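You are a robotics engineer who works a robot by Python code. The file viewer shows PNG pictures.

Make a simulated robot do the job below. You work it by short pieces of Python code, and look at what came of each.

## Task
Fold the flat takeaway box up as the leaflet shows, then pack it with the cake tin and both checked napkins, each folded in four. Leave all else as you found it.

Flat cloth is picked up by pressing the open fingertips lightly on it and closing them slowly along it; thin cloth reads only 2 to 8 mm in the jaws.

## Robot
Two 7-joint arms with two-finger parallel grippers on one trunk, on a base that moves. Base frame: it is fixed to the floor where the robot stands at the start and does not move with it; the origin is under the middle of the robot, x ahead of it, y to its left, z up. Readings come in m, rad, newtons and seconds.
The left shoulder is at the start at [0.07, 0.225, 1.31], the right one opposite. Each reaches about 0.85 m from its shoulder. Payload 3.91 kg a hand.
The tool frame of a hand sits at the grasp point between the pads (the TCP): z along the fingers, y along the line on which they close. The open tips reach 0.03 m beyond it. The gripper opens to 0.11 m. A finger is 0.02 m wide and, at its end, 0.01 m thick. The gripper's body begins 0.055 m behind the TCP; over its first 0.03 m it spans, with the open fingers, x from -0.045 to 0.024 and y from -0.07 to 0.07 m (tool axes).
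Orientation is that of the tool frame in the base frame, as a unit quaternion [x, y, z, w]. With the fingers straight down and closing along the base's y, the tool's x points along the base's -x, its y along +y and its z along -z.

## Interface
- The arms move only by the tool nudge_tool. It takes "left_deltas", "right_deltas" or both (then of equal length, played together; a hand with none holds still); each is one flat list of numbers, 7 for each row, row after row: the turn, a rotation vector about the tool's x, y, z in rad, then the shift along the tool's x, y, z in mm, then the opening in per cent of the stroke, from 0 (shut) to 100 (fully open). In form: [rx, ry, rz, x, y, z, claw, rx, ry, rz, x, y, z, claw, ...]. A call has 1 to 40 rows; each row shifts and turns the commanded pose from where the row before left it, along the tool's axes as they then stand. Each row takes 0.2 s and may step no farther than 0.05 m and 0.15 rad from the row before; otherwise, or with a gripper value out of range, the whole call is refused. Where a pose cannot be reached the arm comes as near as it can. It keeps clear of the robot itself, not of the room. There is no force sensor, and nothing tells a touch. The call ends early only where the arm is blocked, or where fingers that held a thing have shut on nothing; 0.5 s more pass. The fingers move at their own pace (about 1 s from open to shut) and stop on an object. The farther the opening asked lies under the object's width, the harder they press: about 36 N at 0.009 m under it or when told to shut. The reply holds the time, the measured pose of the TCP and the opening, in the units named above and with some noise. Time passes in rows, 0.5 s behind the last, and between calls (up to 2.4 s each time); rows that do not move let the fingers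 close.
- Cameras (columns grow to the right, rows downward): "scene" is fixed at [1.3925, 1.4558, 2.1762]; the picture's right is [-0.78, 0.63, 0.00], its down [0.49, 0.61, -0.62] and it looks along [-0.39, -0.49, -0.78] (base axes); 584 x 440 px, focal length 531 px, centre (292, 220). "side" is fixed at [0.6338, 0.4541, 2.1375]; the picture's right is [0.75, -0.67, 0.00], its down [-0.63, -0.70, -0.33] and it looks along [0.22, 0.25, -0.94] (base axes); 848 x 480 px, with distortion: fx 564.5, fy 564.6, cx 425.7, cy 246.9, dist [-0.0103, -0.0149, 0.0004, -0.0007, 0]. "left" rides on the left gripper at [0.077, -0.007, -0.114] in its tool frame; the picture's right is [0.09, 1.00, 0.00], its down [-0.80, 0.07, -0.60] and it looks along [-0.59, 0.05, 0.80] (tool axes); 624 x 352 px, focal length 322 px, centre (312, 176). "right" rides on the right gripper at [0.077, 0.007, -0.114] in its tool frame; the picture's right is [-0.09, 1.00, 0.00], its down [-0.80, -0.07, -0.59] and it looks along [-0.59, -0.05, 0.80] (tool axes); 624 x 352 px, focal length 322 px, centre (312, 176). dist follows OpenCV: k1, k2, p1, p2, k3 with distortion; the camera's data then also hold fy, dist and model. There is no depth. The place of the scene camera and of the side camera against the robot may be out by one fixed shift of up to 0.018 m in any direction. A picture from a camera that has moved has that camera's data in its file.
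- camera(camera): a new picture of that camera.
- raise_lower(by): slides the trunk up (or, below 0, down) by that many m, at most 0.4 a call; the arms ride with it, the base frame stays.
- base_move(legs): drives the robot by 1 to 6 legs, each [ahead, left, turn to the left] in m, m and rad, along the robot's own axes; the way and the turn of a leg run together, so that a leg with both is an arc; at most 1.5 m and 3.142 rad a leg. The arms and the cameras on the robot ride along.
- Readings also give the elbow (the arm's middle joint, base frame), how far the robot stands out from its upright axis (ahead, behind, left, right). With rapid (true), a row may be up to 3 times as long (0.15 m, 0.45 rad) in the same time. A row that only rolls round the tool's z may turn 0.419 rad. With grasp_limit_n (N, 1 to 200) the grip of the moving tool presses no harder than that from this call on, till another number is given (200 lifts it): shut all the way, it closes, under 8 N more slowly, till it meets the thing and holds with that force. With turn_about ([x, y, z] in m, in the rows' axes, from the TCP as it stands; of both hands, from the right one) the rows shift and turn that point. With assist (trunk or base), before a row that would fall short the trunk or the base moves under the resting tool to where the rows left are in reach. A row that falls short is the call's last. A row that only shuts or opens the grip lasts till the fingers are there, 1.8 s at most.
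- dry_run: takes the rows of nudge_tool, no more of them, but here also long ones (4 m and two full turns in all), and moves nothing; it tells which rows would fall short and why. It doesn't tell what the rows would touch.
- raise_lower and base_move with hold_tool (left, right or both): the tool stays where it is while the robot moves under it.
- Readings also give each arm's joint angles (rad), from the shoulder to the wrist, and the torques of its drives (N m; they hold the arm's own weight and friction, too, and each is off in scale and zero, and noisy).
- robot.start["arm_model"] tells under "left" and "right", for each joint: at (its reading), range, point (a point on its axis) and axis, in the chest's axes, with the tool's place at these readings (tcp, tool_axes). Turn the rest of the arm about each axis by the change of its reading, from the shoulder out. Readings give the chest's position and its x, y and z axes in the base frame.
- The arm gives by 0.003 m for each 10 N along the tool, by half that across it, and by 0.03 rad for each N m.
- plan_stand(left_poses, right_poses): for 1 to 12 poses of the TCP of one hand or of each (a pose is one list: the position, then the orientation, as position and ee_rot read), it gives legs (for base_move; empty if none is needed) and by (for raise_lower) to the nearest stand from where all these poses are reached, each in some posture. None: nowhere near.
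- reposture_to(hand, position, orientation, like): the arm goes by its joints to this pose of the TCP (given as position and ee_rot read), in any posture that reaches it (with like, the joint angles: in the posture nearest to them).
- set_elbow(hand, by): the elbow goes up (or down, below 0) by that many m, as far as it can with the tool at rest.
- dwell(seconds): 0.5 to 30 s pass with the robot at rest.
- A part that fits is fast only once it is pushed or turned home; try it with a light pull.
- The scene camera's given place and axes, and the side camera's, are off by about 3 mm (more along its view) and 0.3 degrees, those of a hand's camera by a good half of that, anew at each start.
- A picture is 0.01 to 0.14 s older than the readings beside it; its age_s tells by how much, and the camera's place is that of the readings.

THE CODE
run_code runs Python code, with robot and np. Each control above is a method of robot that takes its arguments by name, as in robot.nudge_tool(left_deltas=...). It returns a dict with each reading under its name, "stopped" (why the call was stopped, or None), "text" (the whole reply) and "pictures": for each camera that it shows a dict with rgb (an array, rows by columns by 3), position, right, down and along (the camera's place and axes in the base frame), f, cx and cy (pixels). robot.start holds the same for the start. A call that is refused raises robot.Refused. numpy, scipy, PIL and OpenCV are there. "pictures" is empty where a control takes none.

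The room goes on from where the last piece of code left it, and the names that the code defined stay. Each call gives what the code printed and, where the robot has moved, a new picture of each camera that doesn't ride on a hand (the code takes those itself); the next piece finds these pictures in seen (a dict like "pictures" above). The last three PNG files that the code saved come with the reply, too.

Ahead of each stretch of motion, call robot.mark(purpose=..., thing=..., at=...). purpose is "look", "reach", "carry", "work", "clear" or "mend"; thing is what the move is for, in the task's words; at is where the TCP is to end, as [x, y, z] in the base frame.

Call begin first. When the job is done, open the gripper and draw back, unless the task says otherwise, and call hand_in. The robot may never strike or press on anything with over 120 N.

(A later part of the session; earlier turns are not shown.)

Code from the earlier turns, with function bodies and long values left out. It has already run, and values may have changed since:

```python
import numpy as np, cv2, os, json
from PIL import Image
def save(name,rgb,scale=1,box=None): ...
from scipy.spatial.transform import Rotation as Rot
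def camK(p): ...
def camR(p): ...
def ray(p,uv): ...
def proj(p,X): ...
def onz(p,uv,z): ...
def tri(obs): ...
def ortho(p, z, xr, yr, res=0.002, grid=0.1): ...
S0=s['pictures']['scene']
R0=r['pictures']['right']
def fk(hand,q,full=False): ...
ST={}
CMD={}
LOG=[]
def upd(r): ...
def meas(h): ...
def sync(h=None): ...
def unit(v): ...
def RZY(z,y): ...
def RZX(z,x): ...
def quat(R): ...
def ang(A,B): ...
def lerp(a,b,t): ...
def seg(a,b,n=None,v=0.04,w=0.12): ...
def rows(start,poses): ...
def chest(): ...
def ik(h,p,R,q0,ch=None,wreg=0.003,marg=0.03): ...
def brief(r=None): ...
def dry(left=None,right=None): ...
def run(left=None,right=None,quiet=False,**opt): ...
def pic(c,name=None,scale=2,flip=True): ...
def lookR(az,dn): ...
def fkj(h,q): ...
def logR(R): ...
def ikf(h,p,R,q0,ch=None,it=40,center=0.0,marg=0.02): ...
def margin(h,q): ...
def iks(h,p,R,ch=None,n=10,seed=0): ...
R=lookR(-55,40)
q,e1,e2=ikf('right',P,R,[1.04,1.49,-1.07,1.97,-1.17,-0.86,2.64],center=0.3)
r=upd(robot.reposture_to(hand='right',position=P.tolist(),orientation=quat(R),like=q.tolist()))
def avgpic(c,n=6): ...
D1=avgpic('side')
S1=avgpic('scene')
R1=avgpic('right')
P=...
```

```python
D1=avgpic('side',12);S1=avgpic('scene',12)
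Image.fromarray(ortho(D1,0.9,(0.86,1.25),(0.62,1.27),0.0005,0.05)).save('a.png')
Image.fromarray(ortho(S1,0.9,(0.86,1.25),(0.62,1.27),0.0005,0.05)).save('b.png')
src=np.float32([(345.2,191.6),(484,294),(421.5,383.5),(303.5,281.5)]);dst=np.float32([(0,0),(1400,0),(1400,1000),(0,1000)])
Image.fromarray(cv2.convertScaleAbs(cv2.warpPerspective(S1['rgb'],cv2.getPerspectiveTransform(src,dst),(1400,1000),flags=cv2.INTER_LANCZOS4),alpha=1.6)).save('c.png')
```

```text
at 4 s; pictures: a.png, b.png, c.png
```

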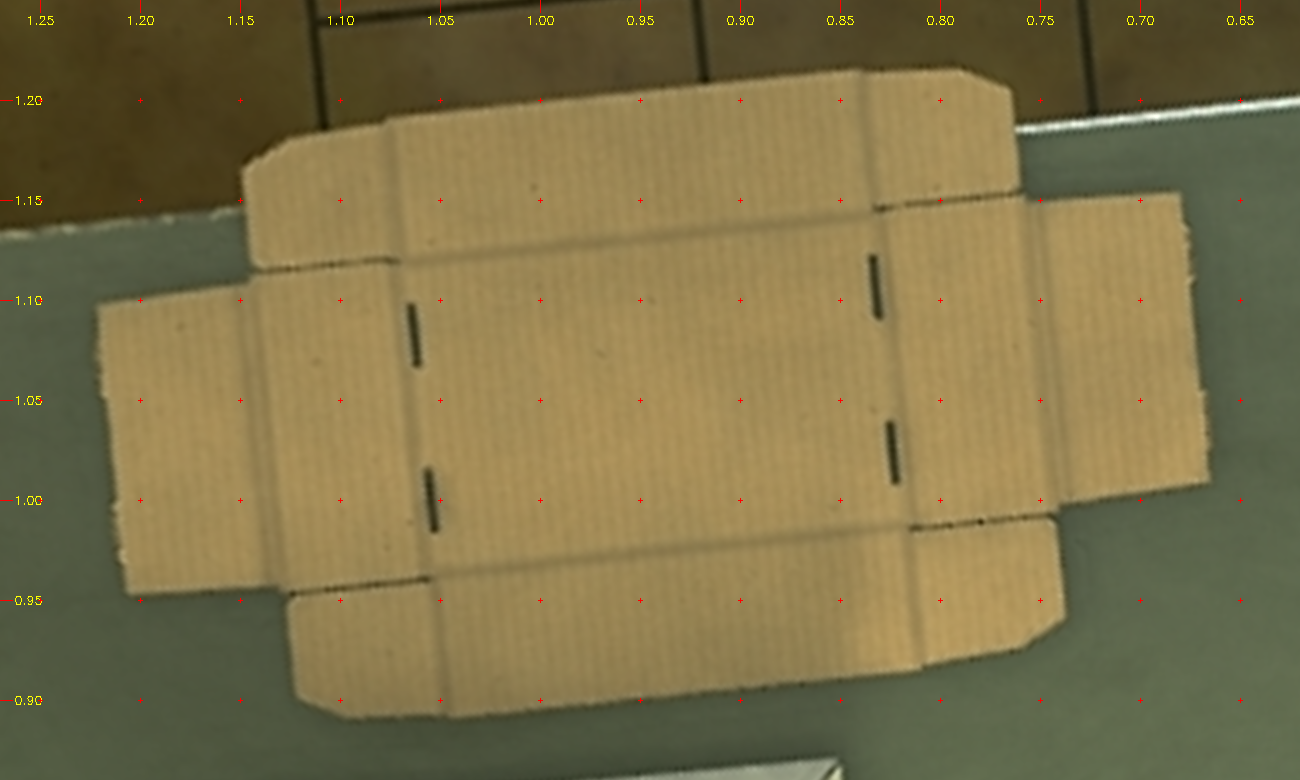

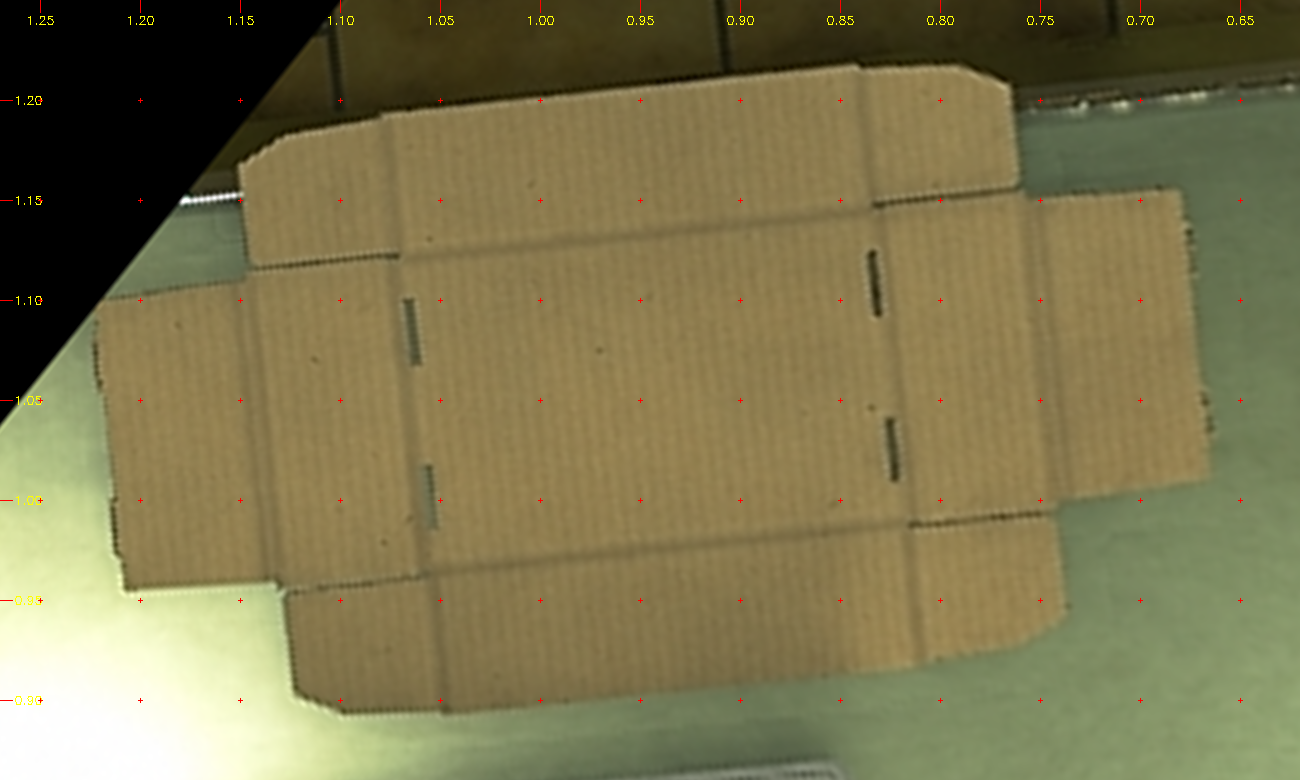

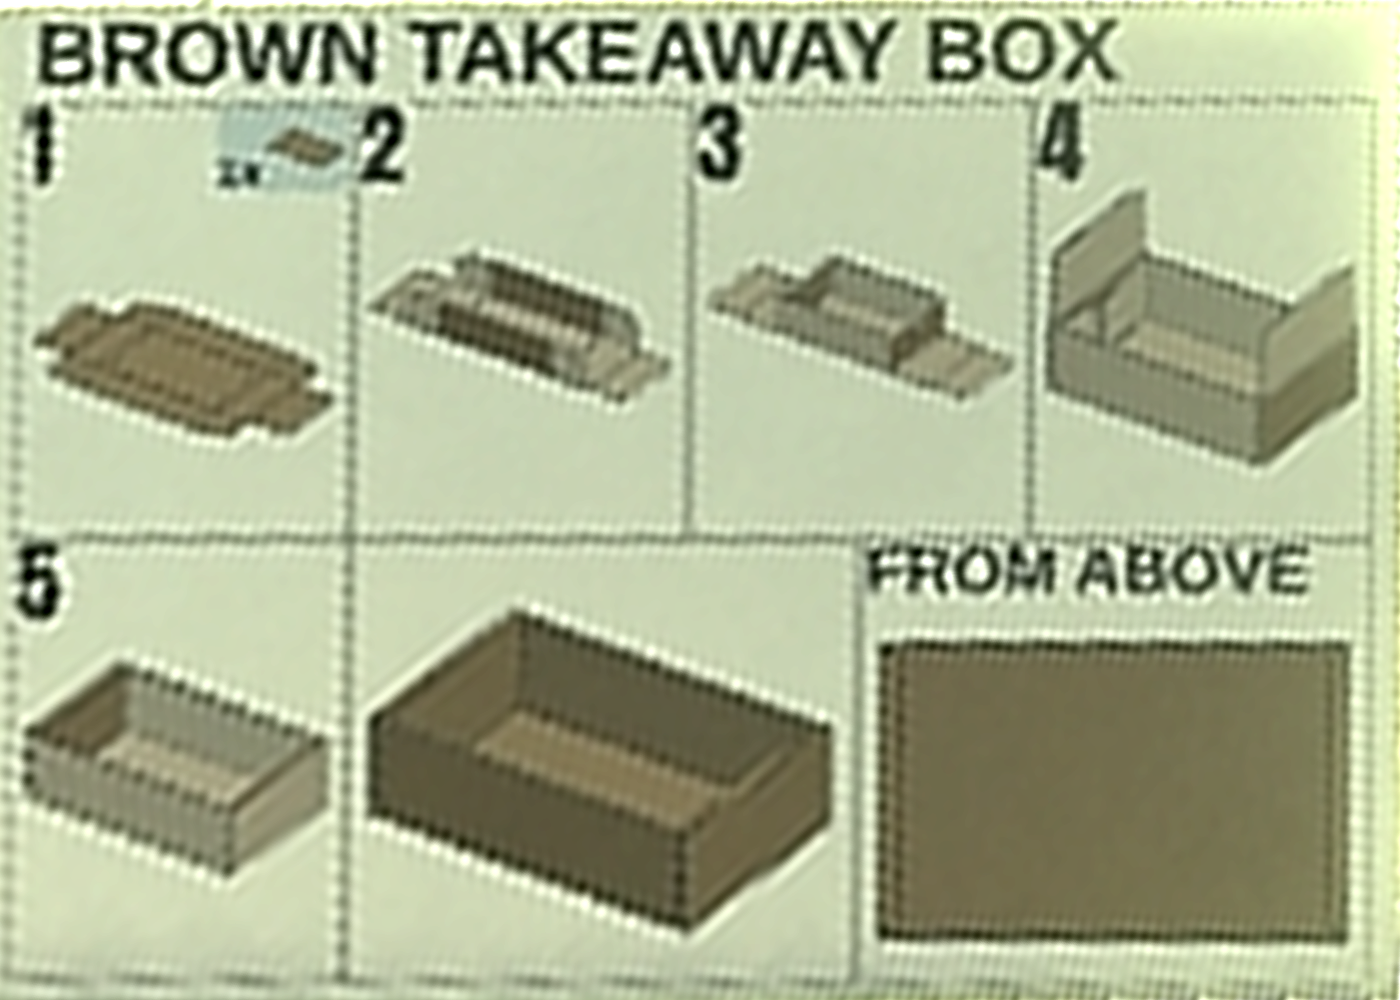

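```python
Image.fromarray(ortho(D1,0.9,(0.42,1.28),(-0.2,0.9),0.0008,0.05)).save('a.png')
Image.fromarray(ortho(S1,0.9,(0.42,1.28),(-0.2,0.9),0.0008,0.05)).save('b.png')
L1=avgpic('left')
A=ortho(L1,0.9,(0.40,0.70),(-0.2,0.9),0.0008,0.05);B=ortho(R0,0.9,(0.40,0.70),(-0.2,0.9),0.0008,0.05)
Image.fromarray(np.r_[A,B]).save('c.png')
```

```text
at 4 s; pictures: a.png, b.png, c.png
```

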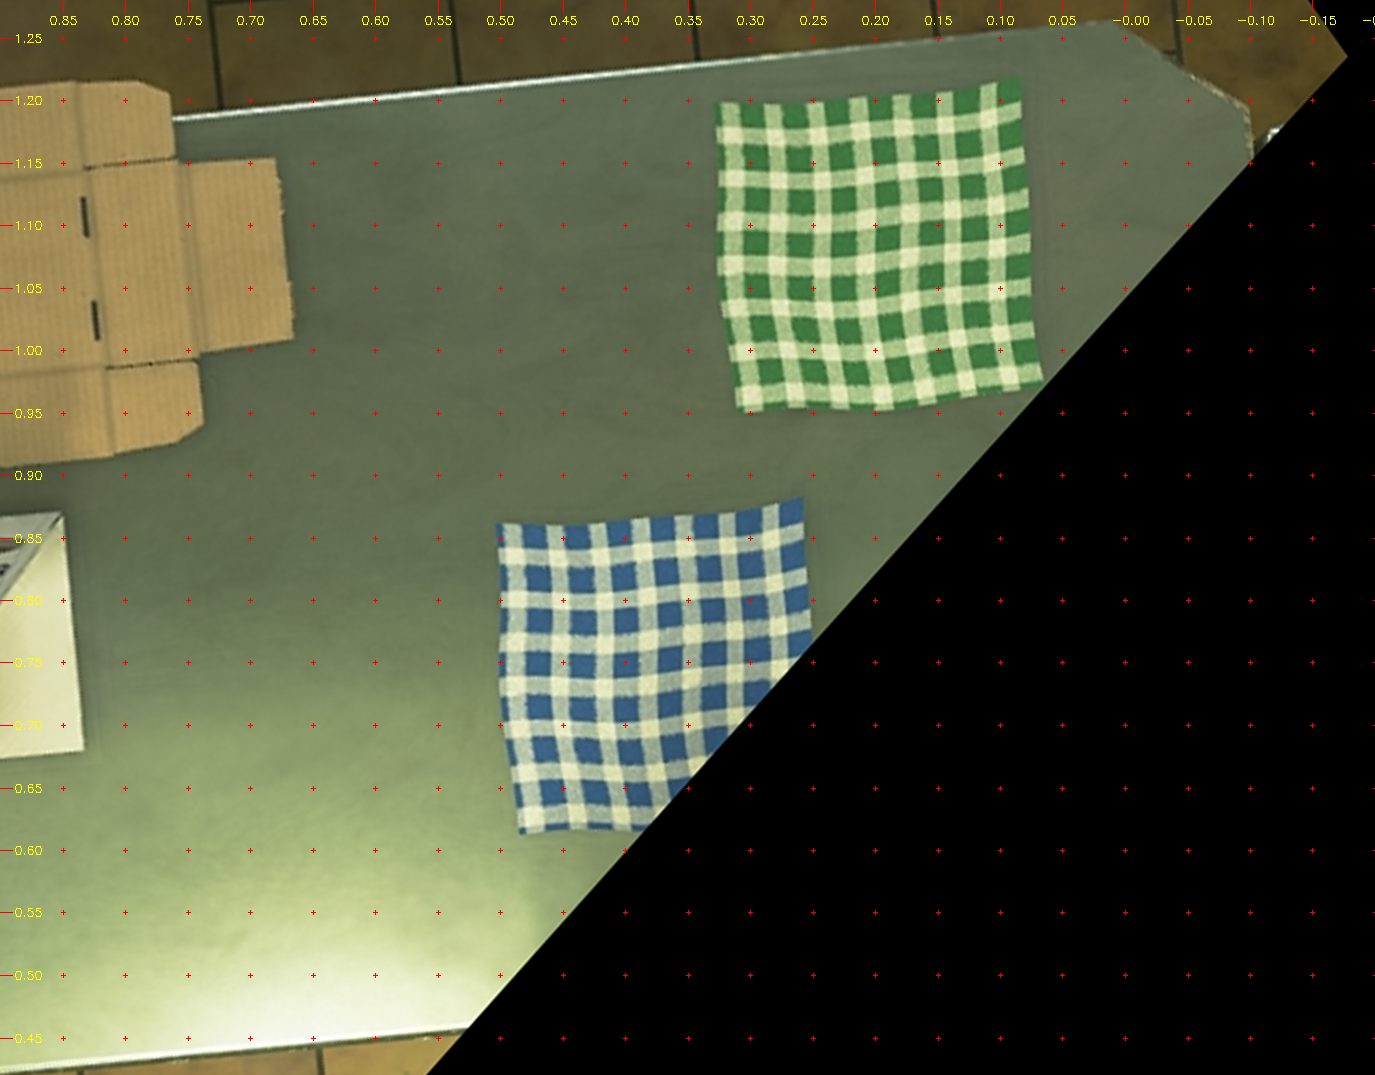

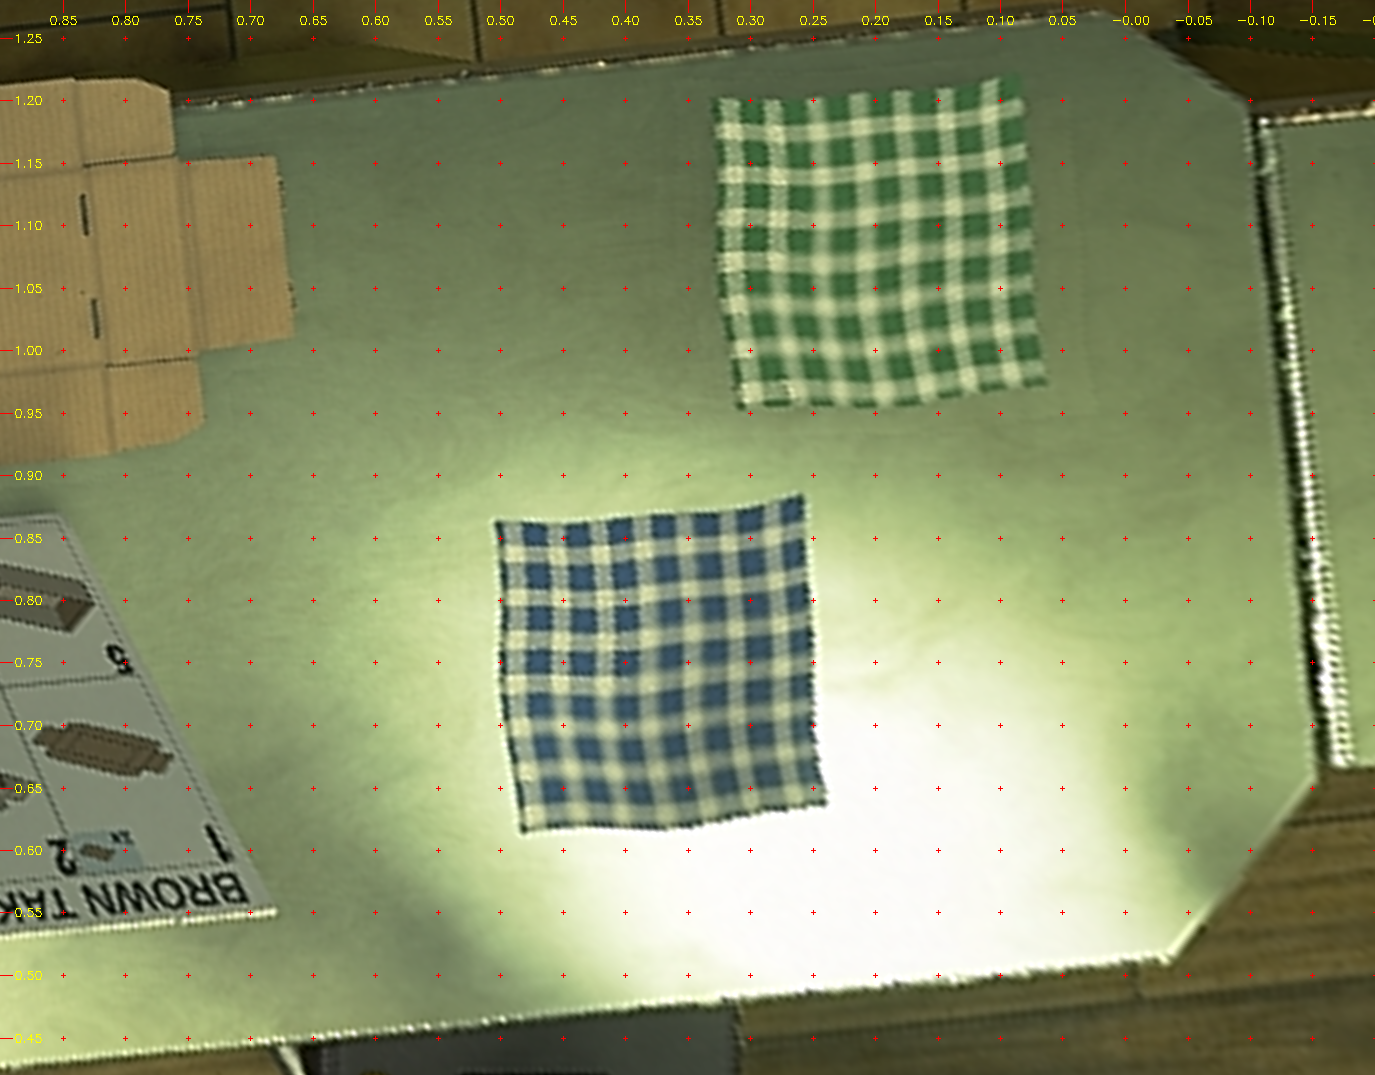

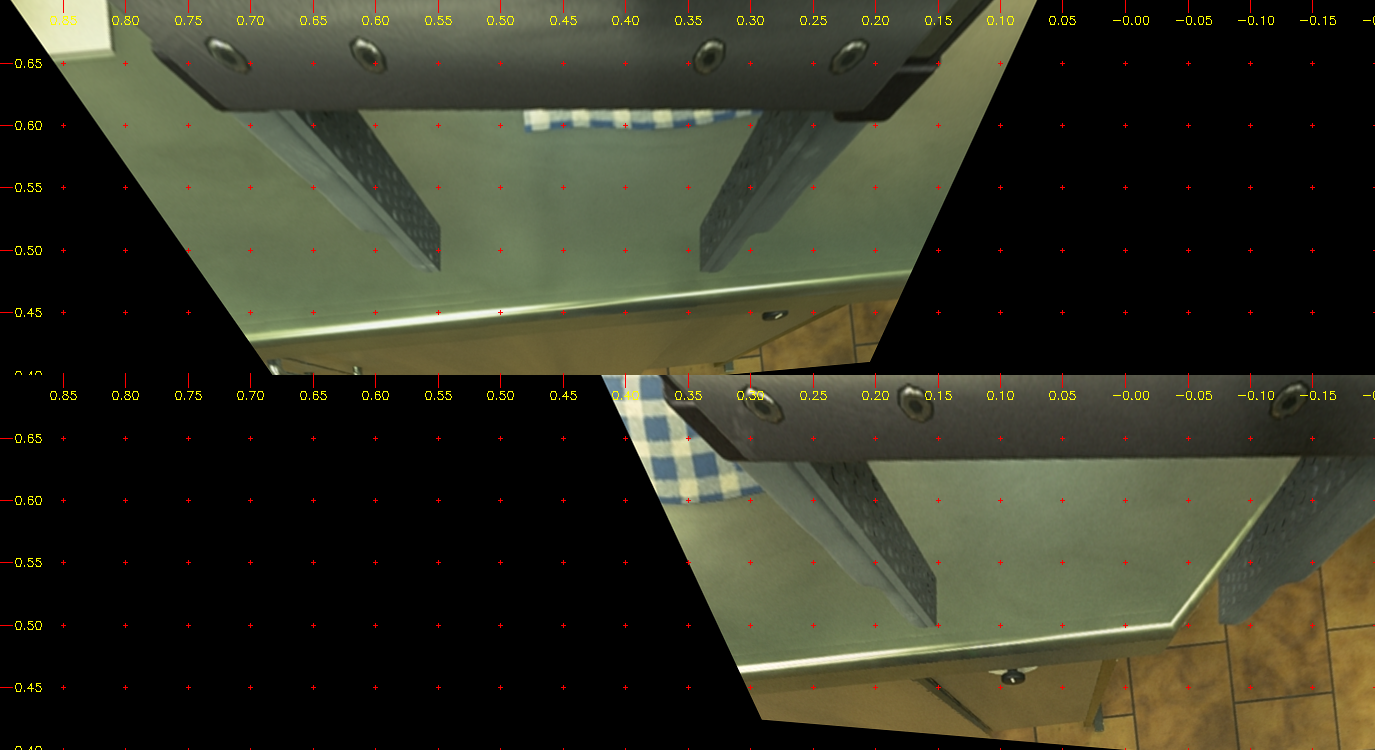

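```python
PSI=np.radians(5.4);O=np.array([0.502,0.0,0.0]);ZT=0.885
RC=Rot.from_rotvec([0,0,PSI]).as_matrix()
SH=np.array([-0.004,-0.003,-0.015])
def W(X,Y,Z=0): return O+RC@np.array([X,Y,0.])+np.array([0,0,ZT+Z])
def C(p): return (np.array(p)-O-[0,0,ZT])@RC
def fix(p):
    p=dict(p);p['position']=p['position']+SH;return p
def WR(R): return RC@R
def chest_at(X,Y,z,dpsi=0):
    R=Rot.from_rotvec([0,0,PSI+dpsi]).as_matrix();p=W(X,Y)+R@np.array([0.0065,0.001,0]);p[2]=z;return p,R
p,R=meas('left')
tips=[p+R@np.array([0,sy*0.06,0.03]) for sy in(1,-1)]
im=cv2.resize(S1['rgb'],None,fx=10,fy=10,interpolation=cv2.INTER_CUBIC)
for cam,col in((S1,(255,0,0)),(fix(S1),(0,255,0))):
    for u in proj(cam,tips): cv2.circle(im,(int(u[0]*10+5),int(u[1]*10+5)),4,col,-1)
Image.fromarray(im[500:1300,2900:3700]).save('a.png')
Rl=WR(RZX([0,0,-1],[0,1,0]));Rl2=WR(RZX([0,0,-1],[0,-1,0]));Rl3=WR(RZX([0,0,-1],[-1,0,0]))
for cz in (1.31,1.2,1.12):
    ch=chest_at(-0.225,0.2,cz)
    for X in (0.03,0.18,0.35,0.45,0.5):
        for nm,Rr in(('camout',Rl),('camin',Rl2)):
            o=iks('left',W(X,0.32,0.03),Rr,ch,n=8)
            print(cz,X,nm,[(float(m),q.tolist(),round(fkj('left',q)[3][3][2]+cz,2)) for m,q in o[:2]])
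```

```text
1.31 0.03 camout [(0.21, [1.42, 0.63, -2.02, 2.3, -1.23, -0.43, 1.62], np.float64(1.27))]
1.31 0.03 camin [(0.21, [1.44, 0.63, -2.03, 2.3, -1.23, -0.43, -1.52], np.float64(1.27)), (0.16, [-0.45, 0.36, -0.55, 2.35, 0.23, -1.79, 1.99], np.float64(1.05))]
1.31 0.18 camout [(0.27, [1.49, 0.59, -1.93, 1.85, -1.2, -0.17, 1.24], np.float64(1.28))]
1.31 0.18 camin [(0.29, [1.51, 0.58, -1.96, 1.86, -1.18, -0.16, -1.89], np.float64(1.29)), (0.11, [-0.03, 0.09, -0.39, 1.95, 0.23, -1.9, 1.74], np.float64(1.01))]
1.31 0.35 camout [(0.25, [1.47, 0.28, -1.89, 1.04, -1.22, 0.09, 0.8], np.float64(1.28)), (0.23, [0.5, -0.13, -0.03, 1.24, -0.53, -1.77, -0.97], np.float64(1.06))]
1.31 0.35 camin [(0.33, [1.53, 0.26, -2.02, 1.08, -1.14, 0.18, -2.27], np.float64(1.29))]
1.31 0.45 camout [(0.32, [1.01, -0.08, -0.12, 0.44, -0.46, -1.44, -0.98], np.float64(1.17))]
1.31 0.45 camin []
1.31 0.5 camout []
1.31 0.5 camin []
1.2 0.03 camout []
1.2 0.03 camin []
1.2 0.18 camout [(0.25, [1.89, 0.6, -2.02, 2.03, -1.22, 0.12, 1.4], np.float64(1.27))]
1.2 0.18 camin [(0.26, [1.9, 0.59, -2.03, 2.04, -1.21, 0.13, -1.74], np.float64(1.28))]
1.2 0.35 camout [(0.22, [1.79, 0.3, -2.04, 1.24, -1.25, 0.33, 0.94], np.float64(1.26))]
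1.2 0.35 camin [(0.27, [1.82, 0.29, -2.11, 1.26, -1.2, 0.37, -2.17], np.float64(1.26))]
1.2 0.45 camout [(0.22, [0.97, -0.14, 0.01, 0.8, -0.38, -1.79, -1.09], np.float64(1.05))]
1.2 0.45 camin []
1.2 0.5 camout []
1.2 0.5 camin []
1.12 0.03 camout []
1.12 0.03 camin []
1.12 0.18 camout [(0.23, [2.14, 0.6, -2.03, 2.08, -1.24, 0.36, 1.44], np.float64(1.25)), (0.02, [-0.99, 2.55, 1.11, 2.08, -1.24, 0.36, 1.44], np.float64(1.26))]
1.12 0.18 camin [(0.23, [2.15, 0.59, -2.04, 2.08, -1.23, 0.36, -1.7], np.float64(1.26)), (0.02, [-0.99, 2.55, 1.11, 2.08, -1.24, 0.36, -1.7], np.float64(1.26))]
1.12 0.35 camout [(0.2, [2.0, 0.28, -2.13, 1.29, -1.27, 0.52, 0.97], np.float64(1.23))]
1.12 0.35 camin [(0.24, [2.03, 0.27, -2.18, 1.3, -1.22, 0.55, -2.14], np.float64(1.24))]
1.12 0.45 camout [(0.06, [1.05, -0.15, -0.1, 0.9, 0.05, -1.95, -1.44], np.float64(0.99))]
1.12 0.45 camin []
1.12 0.5 camout [(0.04, [1.5, -0.16, -0.01, 0.07, 0.0, -1.58, -1.41], np.float64(1.12))]
1.12 0.5 camin []
at 4 s; pictures: a.png
```

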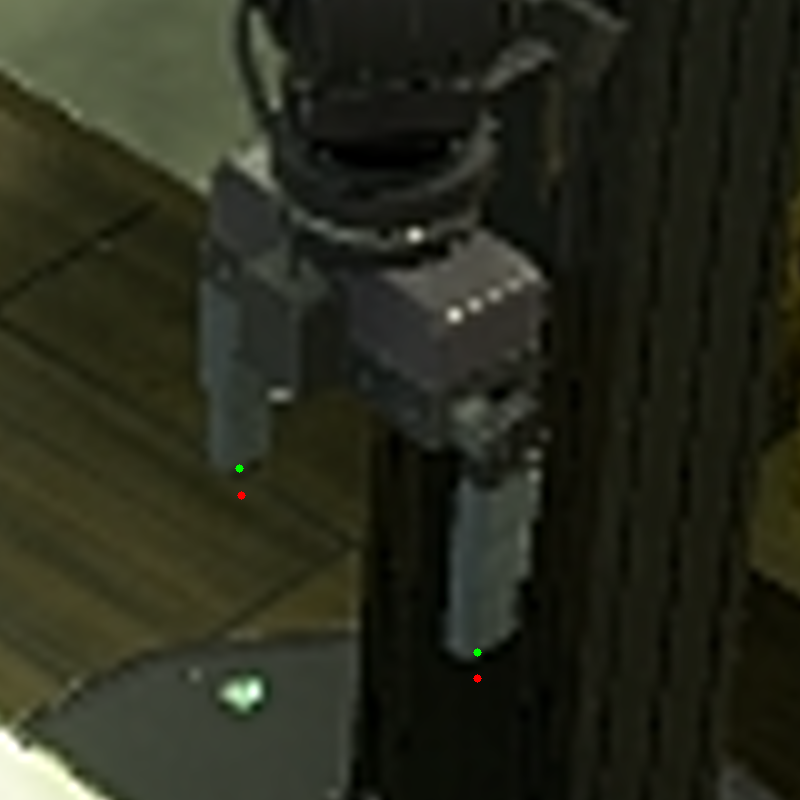

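```python
def HP(X,Y,Z,R,g=100.,off=(0,0,0.03)):
    "pose whose tool point off (default: between the tips) is at counter coords"
    Rw=WR(R);return (W(X,Y,Z)-Rw@np.array(off),Rw,float(g))
def G(mm): return mm/110*100
def best(h,pose,q0,ch=None):
    "posture near q0 with the best joint margin"
    q,e1,e2=ikf(h,pose[0],pose[1],q0,ch,it=60,center=0.15);return q,e1,e2
def track(h,poses,q0,ch=None,verbose=False):
    q=np.array(q0,float);mm=9;worst=0;zs=9;cp,cR=ch if ch is not None else chest();wi=0
    for i,p in enumerate(poses):
        q,e1,e2=ikf(h,p[0],p[1],q,ch,it=14,center=0.1);m=margin(h,q)
        if m<mm:mm=m;wi=i;qm=q.copy()
        worst=max(worst,e1+0.1*e2)
        pts=fkj(h,q)[3]@cR.T+cp;zs=min(zs,pts[3][2]-ZT)
        if verbose:print(i,q.round(2),round(e1,4),round(e2,3),'elb',C(pts[3]).round(2),'wr',C(pts[4]).round(2))
    return 'margin %.2f at %d %s err %.4f elbow>%.2f'%(mm,wi,qm.round(2).tolist(),worst,zs),q
def chain(start,*keys,v=0.04,w=0.12):
    out=[];a=start
    for k in keys:
        n=None
        if len(k)==2:k,n=k
        out+=seg(a,k,n,v,w);a=k
    return out
RLo=RZX([0,0,-1],[0,1,0]);RRo=RZX([0,0,-1],[0,-1,0])
for cz in (1.31,1.25):
    ch=chest_at(-0.225,0.2,cz)
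    for dn in (60,50):
        a=HP(0.495,0.14,0,lookR(0,dn))
        print(cz,dn,[(float(m),q.tolist()) for m,q in iks('right',a[0],a[1],ch,n=14)[:3]])
    for h,R,sy,q0 in(('left',RLo,1,[1.49,0.59,-1.93,1.85,-1.2,-0.17,1.24]),('right',RRo,-1,[1.49,0.59,-1.93,1.85,-1.2,-0.17,1.24])):
        for (X,Y,Z) in[(0.30,0.07,0),(0.30,0.07,0.15),(0.38,0.07,0.13),(0.277,0.345,0),(0.277,0.345,0.15),(0.25,0.07,0.15),(0.12,0.07,0.01)]:
            a=HP(X,Y+sy*0.09,Z,R);o=iks(h,a[0],a[1],ch,n=10)
            print(' ',h,X,Y,Z,[(float(m),q.tolist()) for m,q in o[:2]])
```

```text
1.31 60 [(0.52, [1.03, 0.12, -1.07, 0.77, -0.75, -0.78, 1.57]), (0.44, [0.79, 0.03, -0.62, 0.88, -0.37, -1.05, 0.92])]
1.31 50 [(0.64, [0.92, 0.23, -1.14, 1.0, -0.46, -0.83, 1.48]), (0.47, [0.64, 0.06, -0.66, 1.05, -0.03, -0.96, 0.68])]
  left 0.3 0.07 0 [(0.23, [1.45, -0.08, -1.9, 0.96, -1.24, 0.09, 1.07]), (0.15, [0.49, -0.25, -0.58, 1.2, 0.45, -1.75, -1.4])]
  left 0.3 0.07 0.15 [(0.25, [1.9, -0.05, -2.04, 1.23, -1.21, 0.48, 1.29])]
  left 0.38 0.07 0.13 [(0.08, [1.77, -0.32, -2.34, 0.64, -1.17, 0.78, 1.05]), (0.05, [0.85, -0.35, -0.32, 0.99, 0.08, -1.89, -1.18])]
  left 0.277 0.345 0 [(0.26, [1.46, 0.75, -1.85, 1.51, -1.21, -0.06, 0.77]), (0.14, [0.2, -0.03, 0.09, 1.65, -0.17, -1.86, -1.49])]
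  left 0.277 0.345 0.15 [(0.16, [1.97, 0.76, -2.08, 1.7, -1.31, 0.26, 0.91]), (0.03, [-0.92, 2.53, 0.68, 1.76, -1.01, 0.43, 1.03])]
  left 0.25 0.07 0.15 [(0.29, [1.95, 0.02, -2.0, 1.48, -1.18, 0.42, 1.46])]
  left 0.12 0.07 0.01 [(0.29, [1.56, 0.06, -1.97, 1.76, -1.18, -0.08, 1.69])]
  right 0.3 0.07 0 [(0.25, [1.47, 0.65, -1.87, 1.4, -1.21, -0.02, 0.76]), (0.16, [0.28, -0.04, 0.06, 1.56, -0.22, -1.85, -1.4])]
  right 0.3 0.07 0.15 [(0.17, [1.96, 0.66, -2.08, 1.6, -1.3, 0.3, 0.9]), (0.02, [-1.07, 2.55, 0.87, 1.63, -1.15, 0.39, 0.97])]
  right 0.38 0.07 0.13 [(0.17, [1.81, 0.43, -2.08, 1.12, -1.3, 0.38, 0.68])]
  right 0.277 0.345 0 [(0.23, [1.46, -0.09, -1.91, 1.04, -1.24, 0.07, 1.16]), (0.16, [0.45, -0.24, -0.65, 1.25, 0.46, -1.77, -1.34])]
  right 0.277 0.345 0.15 [(0.26, [1.92, -0.07, -2.03, 1.29, -1.2, 0.47, 1.37])]
  right 0.25 0.07 0.15 [(0.16, [2.0, 0.77, -2.07, 1.83, -1.31, 0.24, 1.01]), (0.05, [-0.89, 2.52, 0.7, 1.88, -1.01, 0.39, 1.12])]
  right 0.12 0.07 0.01 [(0.21, [1.41, 1.02, -1.85, 2.13, -1.26, -0.29, 1.08]), (0.1, [-0.29, 0.19, -0.18, 2.2, 0.39, -1.91, -1.72])]
1.25 60 [(0.53, [1.11, 0.16, -1.02, 0.87, -0.94, -0.84, 1.71]), (0.47, [0.84, 0.07, -0.58, 0.99, -0.6, -1.16, 1.11]), (0.29, [0.69, -0.11, -0.38, 1.06, 0.14, -1.25, 0.26])]
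1.25 50 [(0.67, [0.98, 0.27, -1.06, 1.12, -0.66, -0.92, 1.59]), (0.52, [0.68, 0.12, -0.65, 1.19, -0.19, -1.11, 0.82])]
  left 0.3 0.07 0 [(0.24, [1.64, -0.06, -1.98, 1.11, -1.23, 0.25, 1.2]), (0.11, [0.51, -0.26, -0.5, 1.33, 0.14, -1.9, -1.15])]
  left 0.3 0.07 0.15 [(0.26, [2.06, -0.07, -2.08, 1.25, -1.21, 0.64, 1.3])]
  left 0.38 0.07 0.13 [(0.08, [1.93, -0.32, -2.4, 0.71, -1.14, 0.93, 1.1])]
  left 0.277 0.345 0 [(0.21, [1.67, 0.77, -1.95, 1.62, -1.26, 0.06, 0.85])]
  left 0.277 0.345 0.15 [(0.12, [2.16, 0.72, -2.15, 1.71, -1.35, 0.41, 0.91]), (0.03, [-0.79, 2.54, 0.7, 1.76, -1.1, 0.54, 1.01])]
  left 0.25 0.07 0.15 [(0.29, [2.11, 0.02, -2.01, 1.5, -1.18, 0.57, 1.47])]
  left 0.12 0.07 0.01 [(0.31, [1.77, 0.06, -1.96, 1.87, -1.15, 0.08, 1.79])]
  right 0.3 0.07 0 [(0.22, [1.67, 0.67, -1.96, 1.51, -1.25, 0.1, 0.84])]
  right 0.3 0.07 0.15 [(0.14, [2.13, 0.62, -2.16, 1.61, -1.33, 0.44, 0.9]), (0.02, [-0.96, 2.55, 0.91, 1.62, -1.26, 0.48, 0.93])]
  right 0.38 0.07 0.13 [(0.14, [1.97, 0.4, -2.18, 1.14, -1.33, 0.52, 0.69])]
  right 0.277 0.345 0 [(0.24, [1.65, -0.08, -1.97, 1.18, -1.22, 0.23, 1.28]), (0.09, [0.48, -0.25, -0.59, 1.38, 0.21, -1.92, -1.14])]
  right 0.277 0.345 0.15 [(0.27, [2.08, -0.08, -2.05, 1.31, -1.2, 0.63, 1.39])]
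  right 0.25 0.07 0.15 [(0.13, [2.19, 0.74, -2.14, 1.84, -1.34, 0.4, 1.01]), (0.05, [-0.75, 2.52, 0.72, 1.88, -1.1, 0.52, 1.1])]
  right 0.12 0.07 0.01 [(0.18, [-0.93, 2.39, 0.55, 2.29, -0.87, 0.02, 1.3]), (0.15, [1.69, 1.03, -1.96, 2.25, -1.31, -0.12, 1.19])]
at 4 s; pictures: none, as the robot has not moved
```

```python
def drive(X,Y,dpsi=0,**kw):
    x,y,th=ST['robot x, y, heading'];t=W(X,Y)[:2]-[x,y];dth=PSI+dpsi-th
    a=th+dth/2;k=(dth/2)/np.sin(dth/2) if abs(dth)>1e-6 else 1
    leg=[float(k*(t[0]*np.cos(a)+t[1]*np.sin(a))),float(k*(-t[0]*np.sin(a)+t[1]*np.cos(a))),float(dth)]
    r=upd(robot.base_move(legs=[leg],**kw));LOG.append(r['text']);sync()
    x,y,th=ST['robot x, y, heading'];print('base C',C([x,y,0])[:2].round(4),'dpsi %.4f'%(th-PSI),r['stopped']);return r
def repose(h,pose,like):
    q,e1,e2=best(h,pose,like)
    r=upd(robot.reposture_to(hand=h,position=pose[0].tolist(),orientation=quat(pose[1]),like=q.tolist()));LOG.append(r['text'])
    CMD[h]=(pose[0],pose[1],CMD[h][2]);return r
def mark(purpose,thing,pose): robot.mark(purpose=purpose,thing=thing,at=[float(x) for x in (pose[0] if isinstance(pose,tuple) else pose)])
pre=HP(0.465,0.14,0.06,lookR(0,57))
mark('reach','green checked napkin',pre)
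r=drive(-0.225,0.2);brief(r)
print(dry(right=seg(CMD['right'],pre)))
```

```text
base C [-0.2282  0.1974] dpsi 0.0028 None
left [0.646  0.6528 1.0525] err [0. 0. 0.] ang 0.000 gap 0.11 q [-0.527, 2.1, 0.194, 1.803, -1.079, 0.351, 2.084] tq [8.51, 7.42, 5.32, -1.6, -0.23, -0.1, 0.06]
right [ 0.7649 -0.2971  1.1198] err [0. 0. 0.] ang 0.000 gap 0.11 q [1.737, 1.525, -1.714, 2.026, -1.456, -0.848, 2.974] tq [11.4, -2.61, 9.33, -0.35, -0.12, -1.0, -0.13]
t 6.7 base [0.2562, 0.175, 0.097] chest z 1.31 out [0.53, 0.26, 0.56, 0.59]
every row is in reach
at 7 s; pictures: scene, side
```

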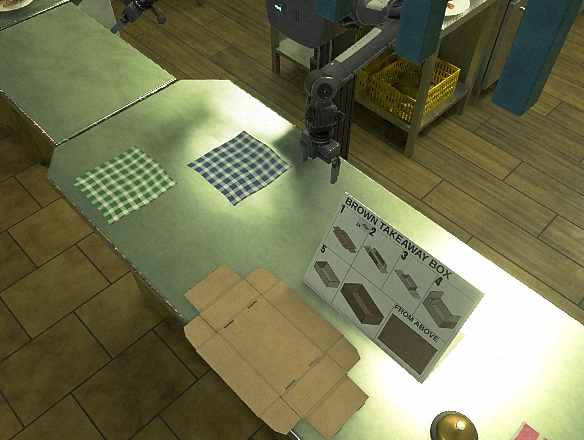

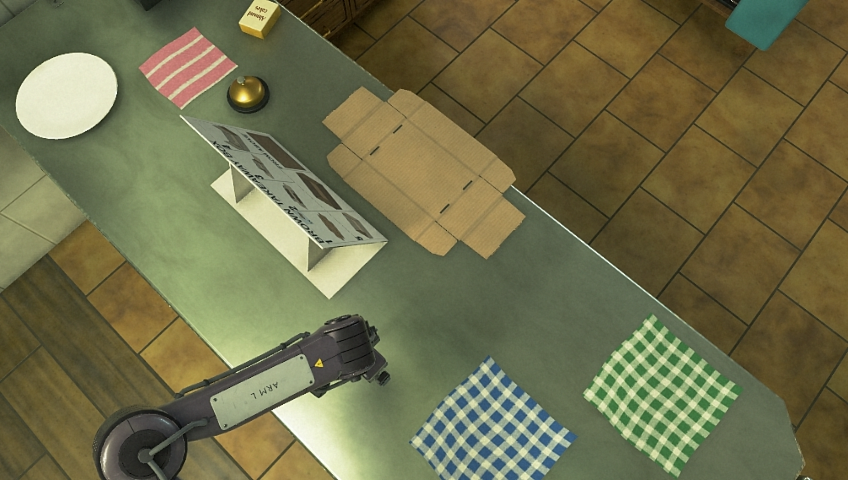

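```python
def smooth(a,b,v=0.045,w=0.13,n=None):
    "straight move with soft ends"
    if n is None: n=int(np.ceil(1.25*max(np.linalg.norm(b[0]-a[0])/v,ang(a[1],b[1])/w)))+1
    t=(np.arange(n)+0.5)/n;wt=np.minimum(1,np.minimum(t,1-t)/0.2);c=np.cumsum(wt)/wt.sum()
    return [lerp(a,b,x) for x in c]
r=run(right=smooth(CMD['right'],pre));print(r['text'])
R2=avgpic('right',3);save('a.png',R2['rgb'][::-1,::-1],2)
def orthoC(p,Z,xr,yr,res=0.001,grid=0.05):
    xs=np.arange(xr[1],xr[0],-res); ys=np.arange(yr[1],yr[0],-res)
    X,Y=np.meshgrid(xs,ys,indexing='ij')
    P=O+np.c_[X.ravel(),Y.ravel(),np.zeros(X.size)]@RC.T+[0,0,ZT+Z]
    uv=proj(p,P).astype(np.float32).reshape(X.shape+(2,))
    im=cv2.remap(p['rgb'],uv[...,0],uv[...,1],cv2.INTER_CUBIC).copy()
    if grid:
        for x in np.arange(np.ceil(xr[0]/grid)*grid,xr[1],grid):
            r=int(round((xr[1]-x)/res)); cv2.putText(im,'%.2f'%x,(2,r+4),0,0.4,(255,255,0),1)
            for y in np.arange(np.ceil(yr[0]/grid)*grid,yr[1],grid):
                cv2.drawMarker(im,(int(round((yr[1]-y)/res)),r),(255,0,0),cv2.MARKER_CROSS,5,1)
        for y in np.arange(np.ceil(yr[0]/grid)*grid,yr[1],grid):
            cv2.putText(im,'%.2f'%y,(int(round((yr[1]-y)/res))-14,12),0,0.4,(255,255,0),1)
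    return im
def sv(name,*ims,ax=1): Image.fromarray(np.concatenate(ims,ax)).save(name)
sv('b.png',orthoC(R2,0.001,(0.4,0.8),(-0.05,0.33),0.0006),orthoC(fix(D1),0.001,(0.4,0.8),(-0.05,0.33),0.0006))
```

```text
left [0.6457 0.6536 1.0519] err [-0.3  0.8 -0.6] ang 0.002 gap 0.11 q [-0.52, 2.096, 0.19, 1.808, -1.082, 0.347, 2.086] tq [8.41, 8.31, 5.83, -2.01, -0.2, 0.09, 0.04]
right [0.9355 0.1829 0.9702] err [0.  1.3 0. ] ang 0.004 gap 0.11 q [1.396, 0.284, -1.662, 1.148, -0.948, -0.518, 2.299] tq [21.81, -1.25, 9.23, 0.1, 0.52, -0.67, -0.07]
t 10.5 base [0.2561, 0.175, 0.097] chest z 1.3095 out [0.7, 0.26, 0.56, 0.36]
time_s: 10.5
left_position: [0.6457, 0.6536, 1.0519]
left_ee_rot: [-0.047, 0.999, -0.001, -0.001]
left_finger_gap: 0.11
left_joint angles: [-0.52, 2.096, 0.19, 1.808, -1.082, 0.347, 2.086]
left_joint torques: [8.41, 8.31, 5.83, -2.01, -0.2, 0.09, 0.04]
left_elbow: [0.374, 0.672, 1.433]
right_position: [0.9355, 0.1829, 0.9702]
right_ee_rot: [-0.046, 0.957, 0.014, 0.285]
right_finger_gap: 0.11
right_joint angles: [1.396, 0.284, -1.662, 1.148, -0.948, -0.518, 2.299]
right_joint torques: [21.81, -1.25, 9.23, 0.1, 0.52, -0.67, -0.07]
right_elbow: [0.642, -0.079, 1.257]
right joints allow a turn about the tool's z of: [3.142, -5.934]
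trunk travel left (down, up): [-0.805, 0.135]
robot x, y, heading: [0.2561, 0.175, 0.097]
stands out: [0.7, 0.26, 0.56, 0.36]
chest position: [0.2627, 0.1788, 1.3095]
chest axes: [[0.9954, 0.0955, -0.0044], [-0.0955, 0.9954, -0.0016], [0.0043, 0.002, 1.0]]
at 10 s; pictures: scene, side, a.png, b.png
```

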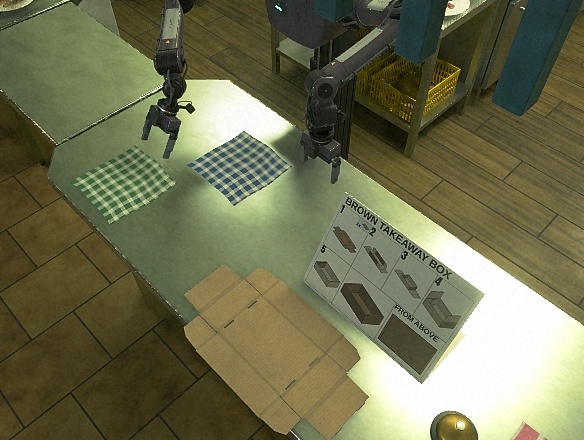

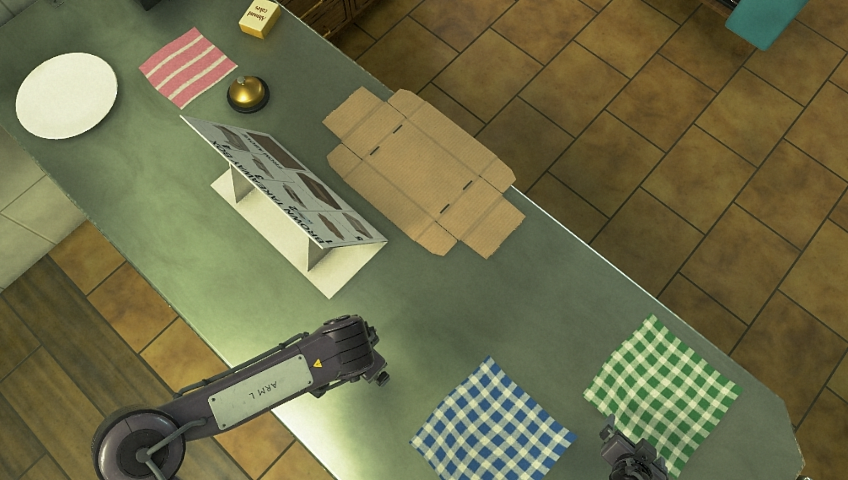

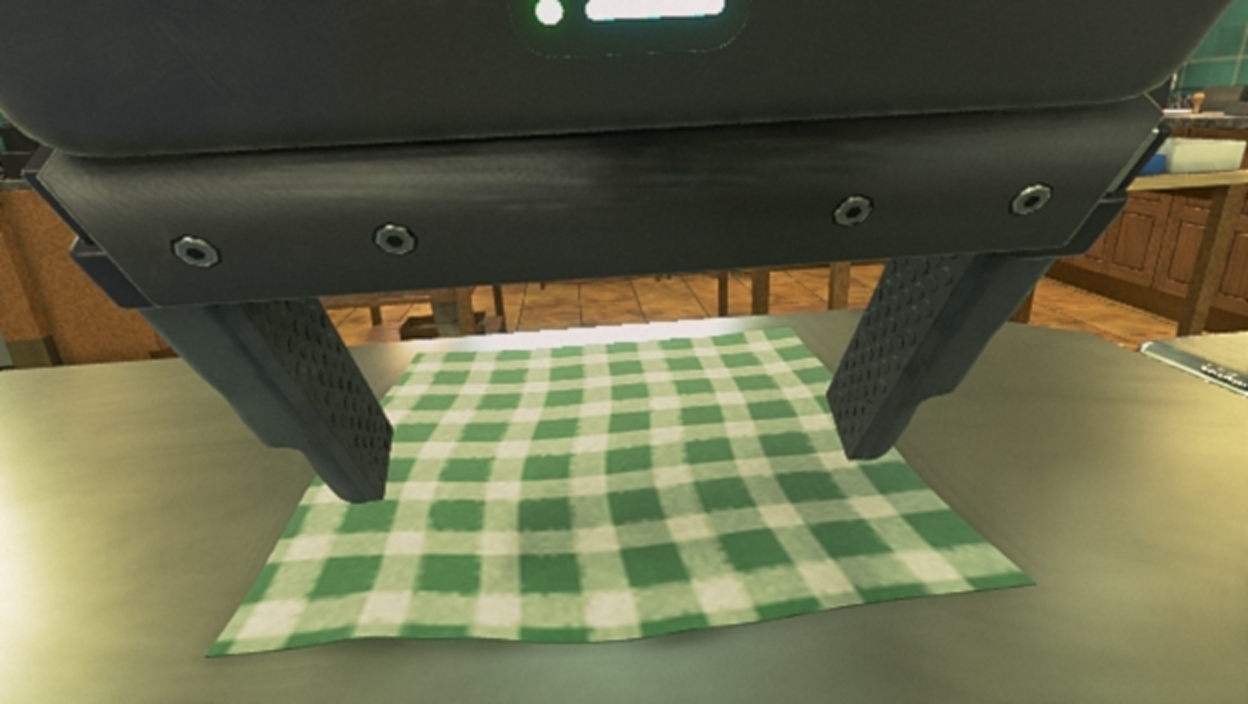

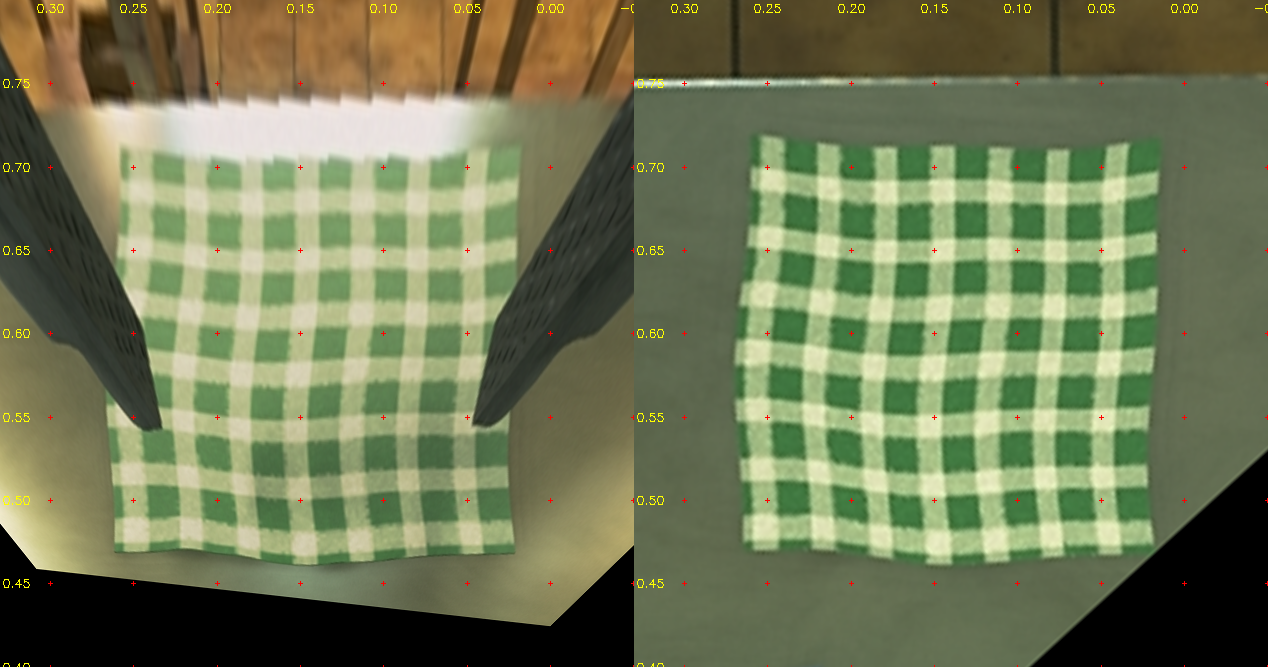

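```python
ps=[robot.camera(camera='right') for _ in range(8)]
print(ps[0].keys());print(np.array([p['pictures']['right']['position'] for p in ps]).std(0),[p['pictures']['right']['position'] for p in ps[:3]])
def gray(im): 
    g=im[...,0].astype(np.float32);g=g-cv2.GaussianBlur(g,(0,0),15);return g/(np.sqrt(cv2.GaussianBlur(g*g,(0,0),15))+3)
A=gray(orthoC(fix(D1),0.001,(0.45,0.70),(0.0,0.28),0.001,0));
for Z in (0.001,-0.001,-0.003):
    B=gray(orthoC(R2,Z,(0.45,0.70),(0.0,0.28),0.001,0))
    m=np.zeros(A.shape,np.uint8);m[165:240,10:270]=1;m[20:170,55:225]=1
    cc,M=cv2.findTransformECC(A,B,np.eye(2,3,dtype=np.float32),cv2.MOTION_AFFINE,(3,100,1e-6),m,5)
    print(Z,round(cc,3),M.round(4).tolist(),(M@[140,160,1]-[140,160]).round(1))
```

```text
dict_keys(['stopped', 'text', 'taken', 'pictures'])
[1.11022302e-16 2.77555756e-17 2.22044605e-16] [array([0.8088, 0.1779, 1.0234]), array([0.8088, 0.1779, 1.0234]), array([0.8088, 0.1779, 1.0234])]
0.001 0.982 [[0.9725000262260437, 0.003800000064074993, 2.876300096511841], [-0.00800000037997961, 0.9708999991416931, 8.163999557495117]] [-0.4  2.4]
-0.001 0.981 [[0.9865999817848206, 0.003800000064074993, 1.023300051689148], [-0.00800000037997961, 0.9847000241279602, 2.811000108718872]] [-0.2 -0.8]
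-0.003 0.98 [[1.000499963760376, 0.003700000001117587, -0.8011000156402588], [-0.00800000037997961, 0.9984999895095825, -2.544100046157837]] [-0.1 -3.9]
at 10 s; pictures: none, as the robot has not moved
```

```python
ZT=0.880;SH=np.array([-0.004,-0.003,-0.018])
Rg=lookR(0,57);LOW=(0.01,0,0.03)
a=HP(0.497,0.135,0.012,Rg,100,LOW);b=HP(0.500,0.135,0.0,Rg,100,LOW)
mark('reach','green checked napkin',b)
r=run(right=seg(CMD['right'],a,3)+seg(a,b,3))
R3=avgpic('right',2);save('a.png',R3['rgb'][::-1,::-1],2)
CAMOFF={'left':np.array([0.077,-0.007,-0.114]),'right':np.array([0.077,0.007,-0.114])}
print('cam-based err',((R3['position']-CMD['right'][1]@CAMOFF['right']-CMD['right'][0])*1000).round(1),((R2['position']-pre[1]@CAMOFF['right']-pre[0])*1000).round(1))
```

```text
left [0.6455 0.6537 1.0521] err [-0.5  0.9 -0.4] ang 0.002 gap 0.11 q [-0.52, 2.096, 0.19, 1.81, -1.082, 0.347, 2.086] tq [7.8, 8.19, 5.85, -1.72, -0.08, -0.03, 0.09]
right [0.9791 0.1807 0.9113] err [-0.1 -0.   0.7] ang 0.004 gap 0.11 q [1.299, 0.124, -1.703, 0.759, -0.761, -0.394, 2.096] tq [21.45, -1.39, 6.53, 0.33, 0.45, -0.47, -0.13]
t 12.7 base [0.2561, 0.175, 0.097] chest z 1.3096 out [0.74, 0.26, 0.56, 0.31]
cam-based err [0.  0.  0.1] [ 0.1  1.3 -0.4]
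at 13 s; pictures: scene, side, a.png
```

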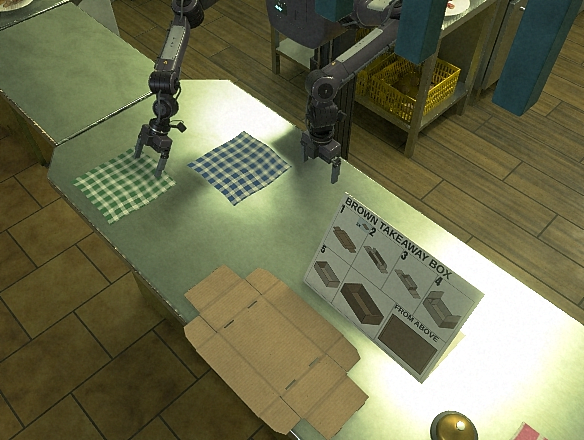

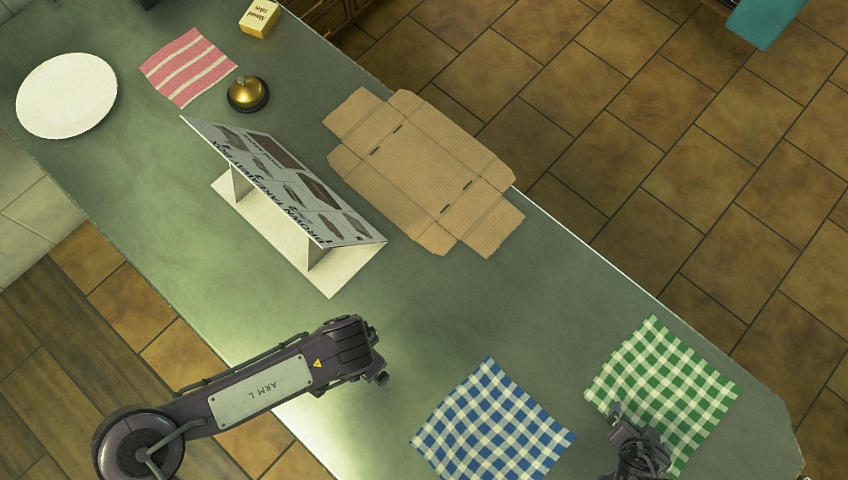

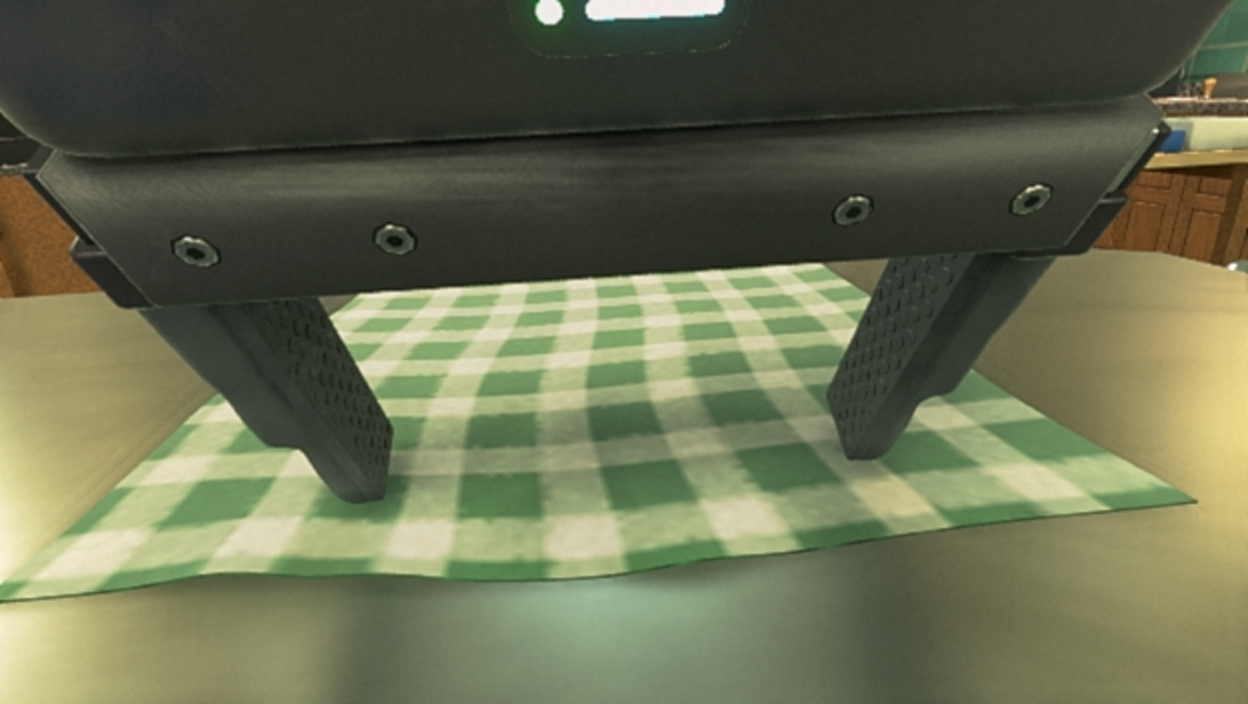

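```python
b=HP(0.500,0.135,-0.0015,Rg,100,LOW)
r=run(right=[b])
def camerr(h):
    p=robot.camera(camera=h)['pictures'][h]
    return (C(p['position']-CMD[h][1]@CAMOFF[h])-C(CMD[h][0]))*1000
print(camerr('right').round(1))
```

```text
left [0.6454 0.6537 1.0521] err [-0.6  0.9 -0.4] ang 0.002 gap 0.11 q [-0.52, 2.096, 0.192, 1.81, -1.082, 0.347, 2.086] tq [7.57, 8.23, 5.67, -1.94, -0.11, 0.0, 0.09]
right [0.9795 0.1807 0.9113] err [ 0.3 -0.   2.2] ang 0.005 gap 0.11 q [1.299, 0.122, -1.703, 0.756, -0.759, -0.393, 2.094] tq [19.46, -1.84, 5.77, -0.51, 0.27, -0.23, -0.21]
t 13.1 base [0.2561, 0.175, 0.097] chest z 1.3096 out [0.74, 0.26, 0.56, 0.31]
[0.3 0.  1.4]
at 13 s; pictures: scene, side
```

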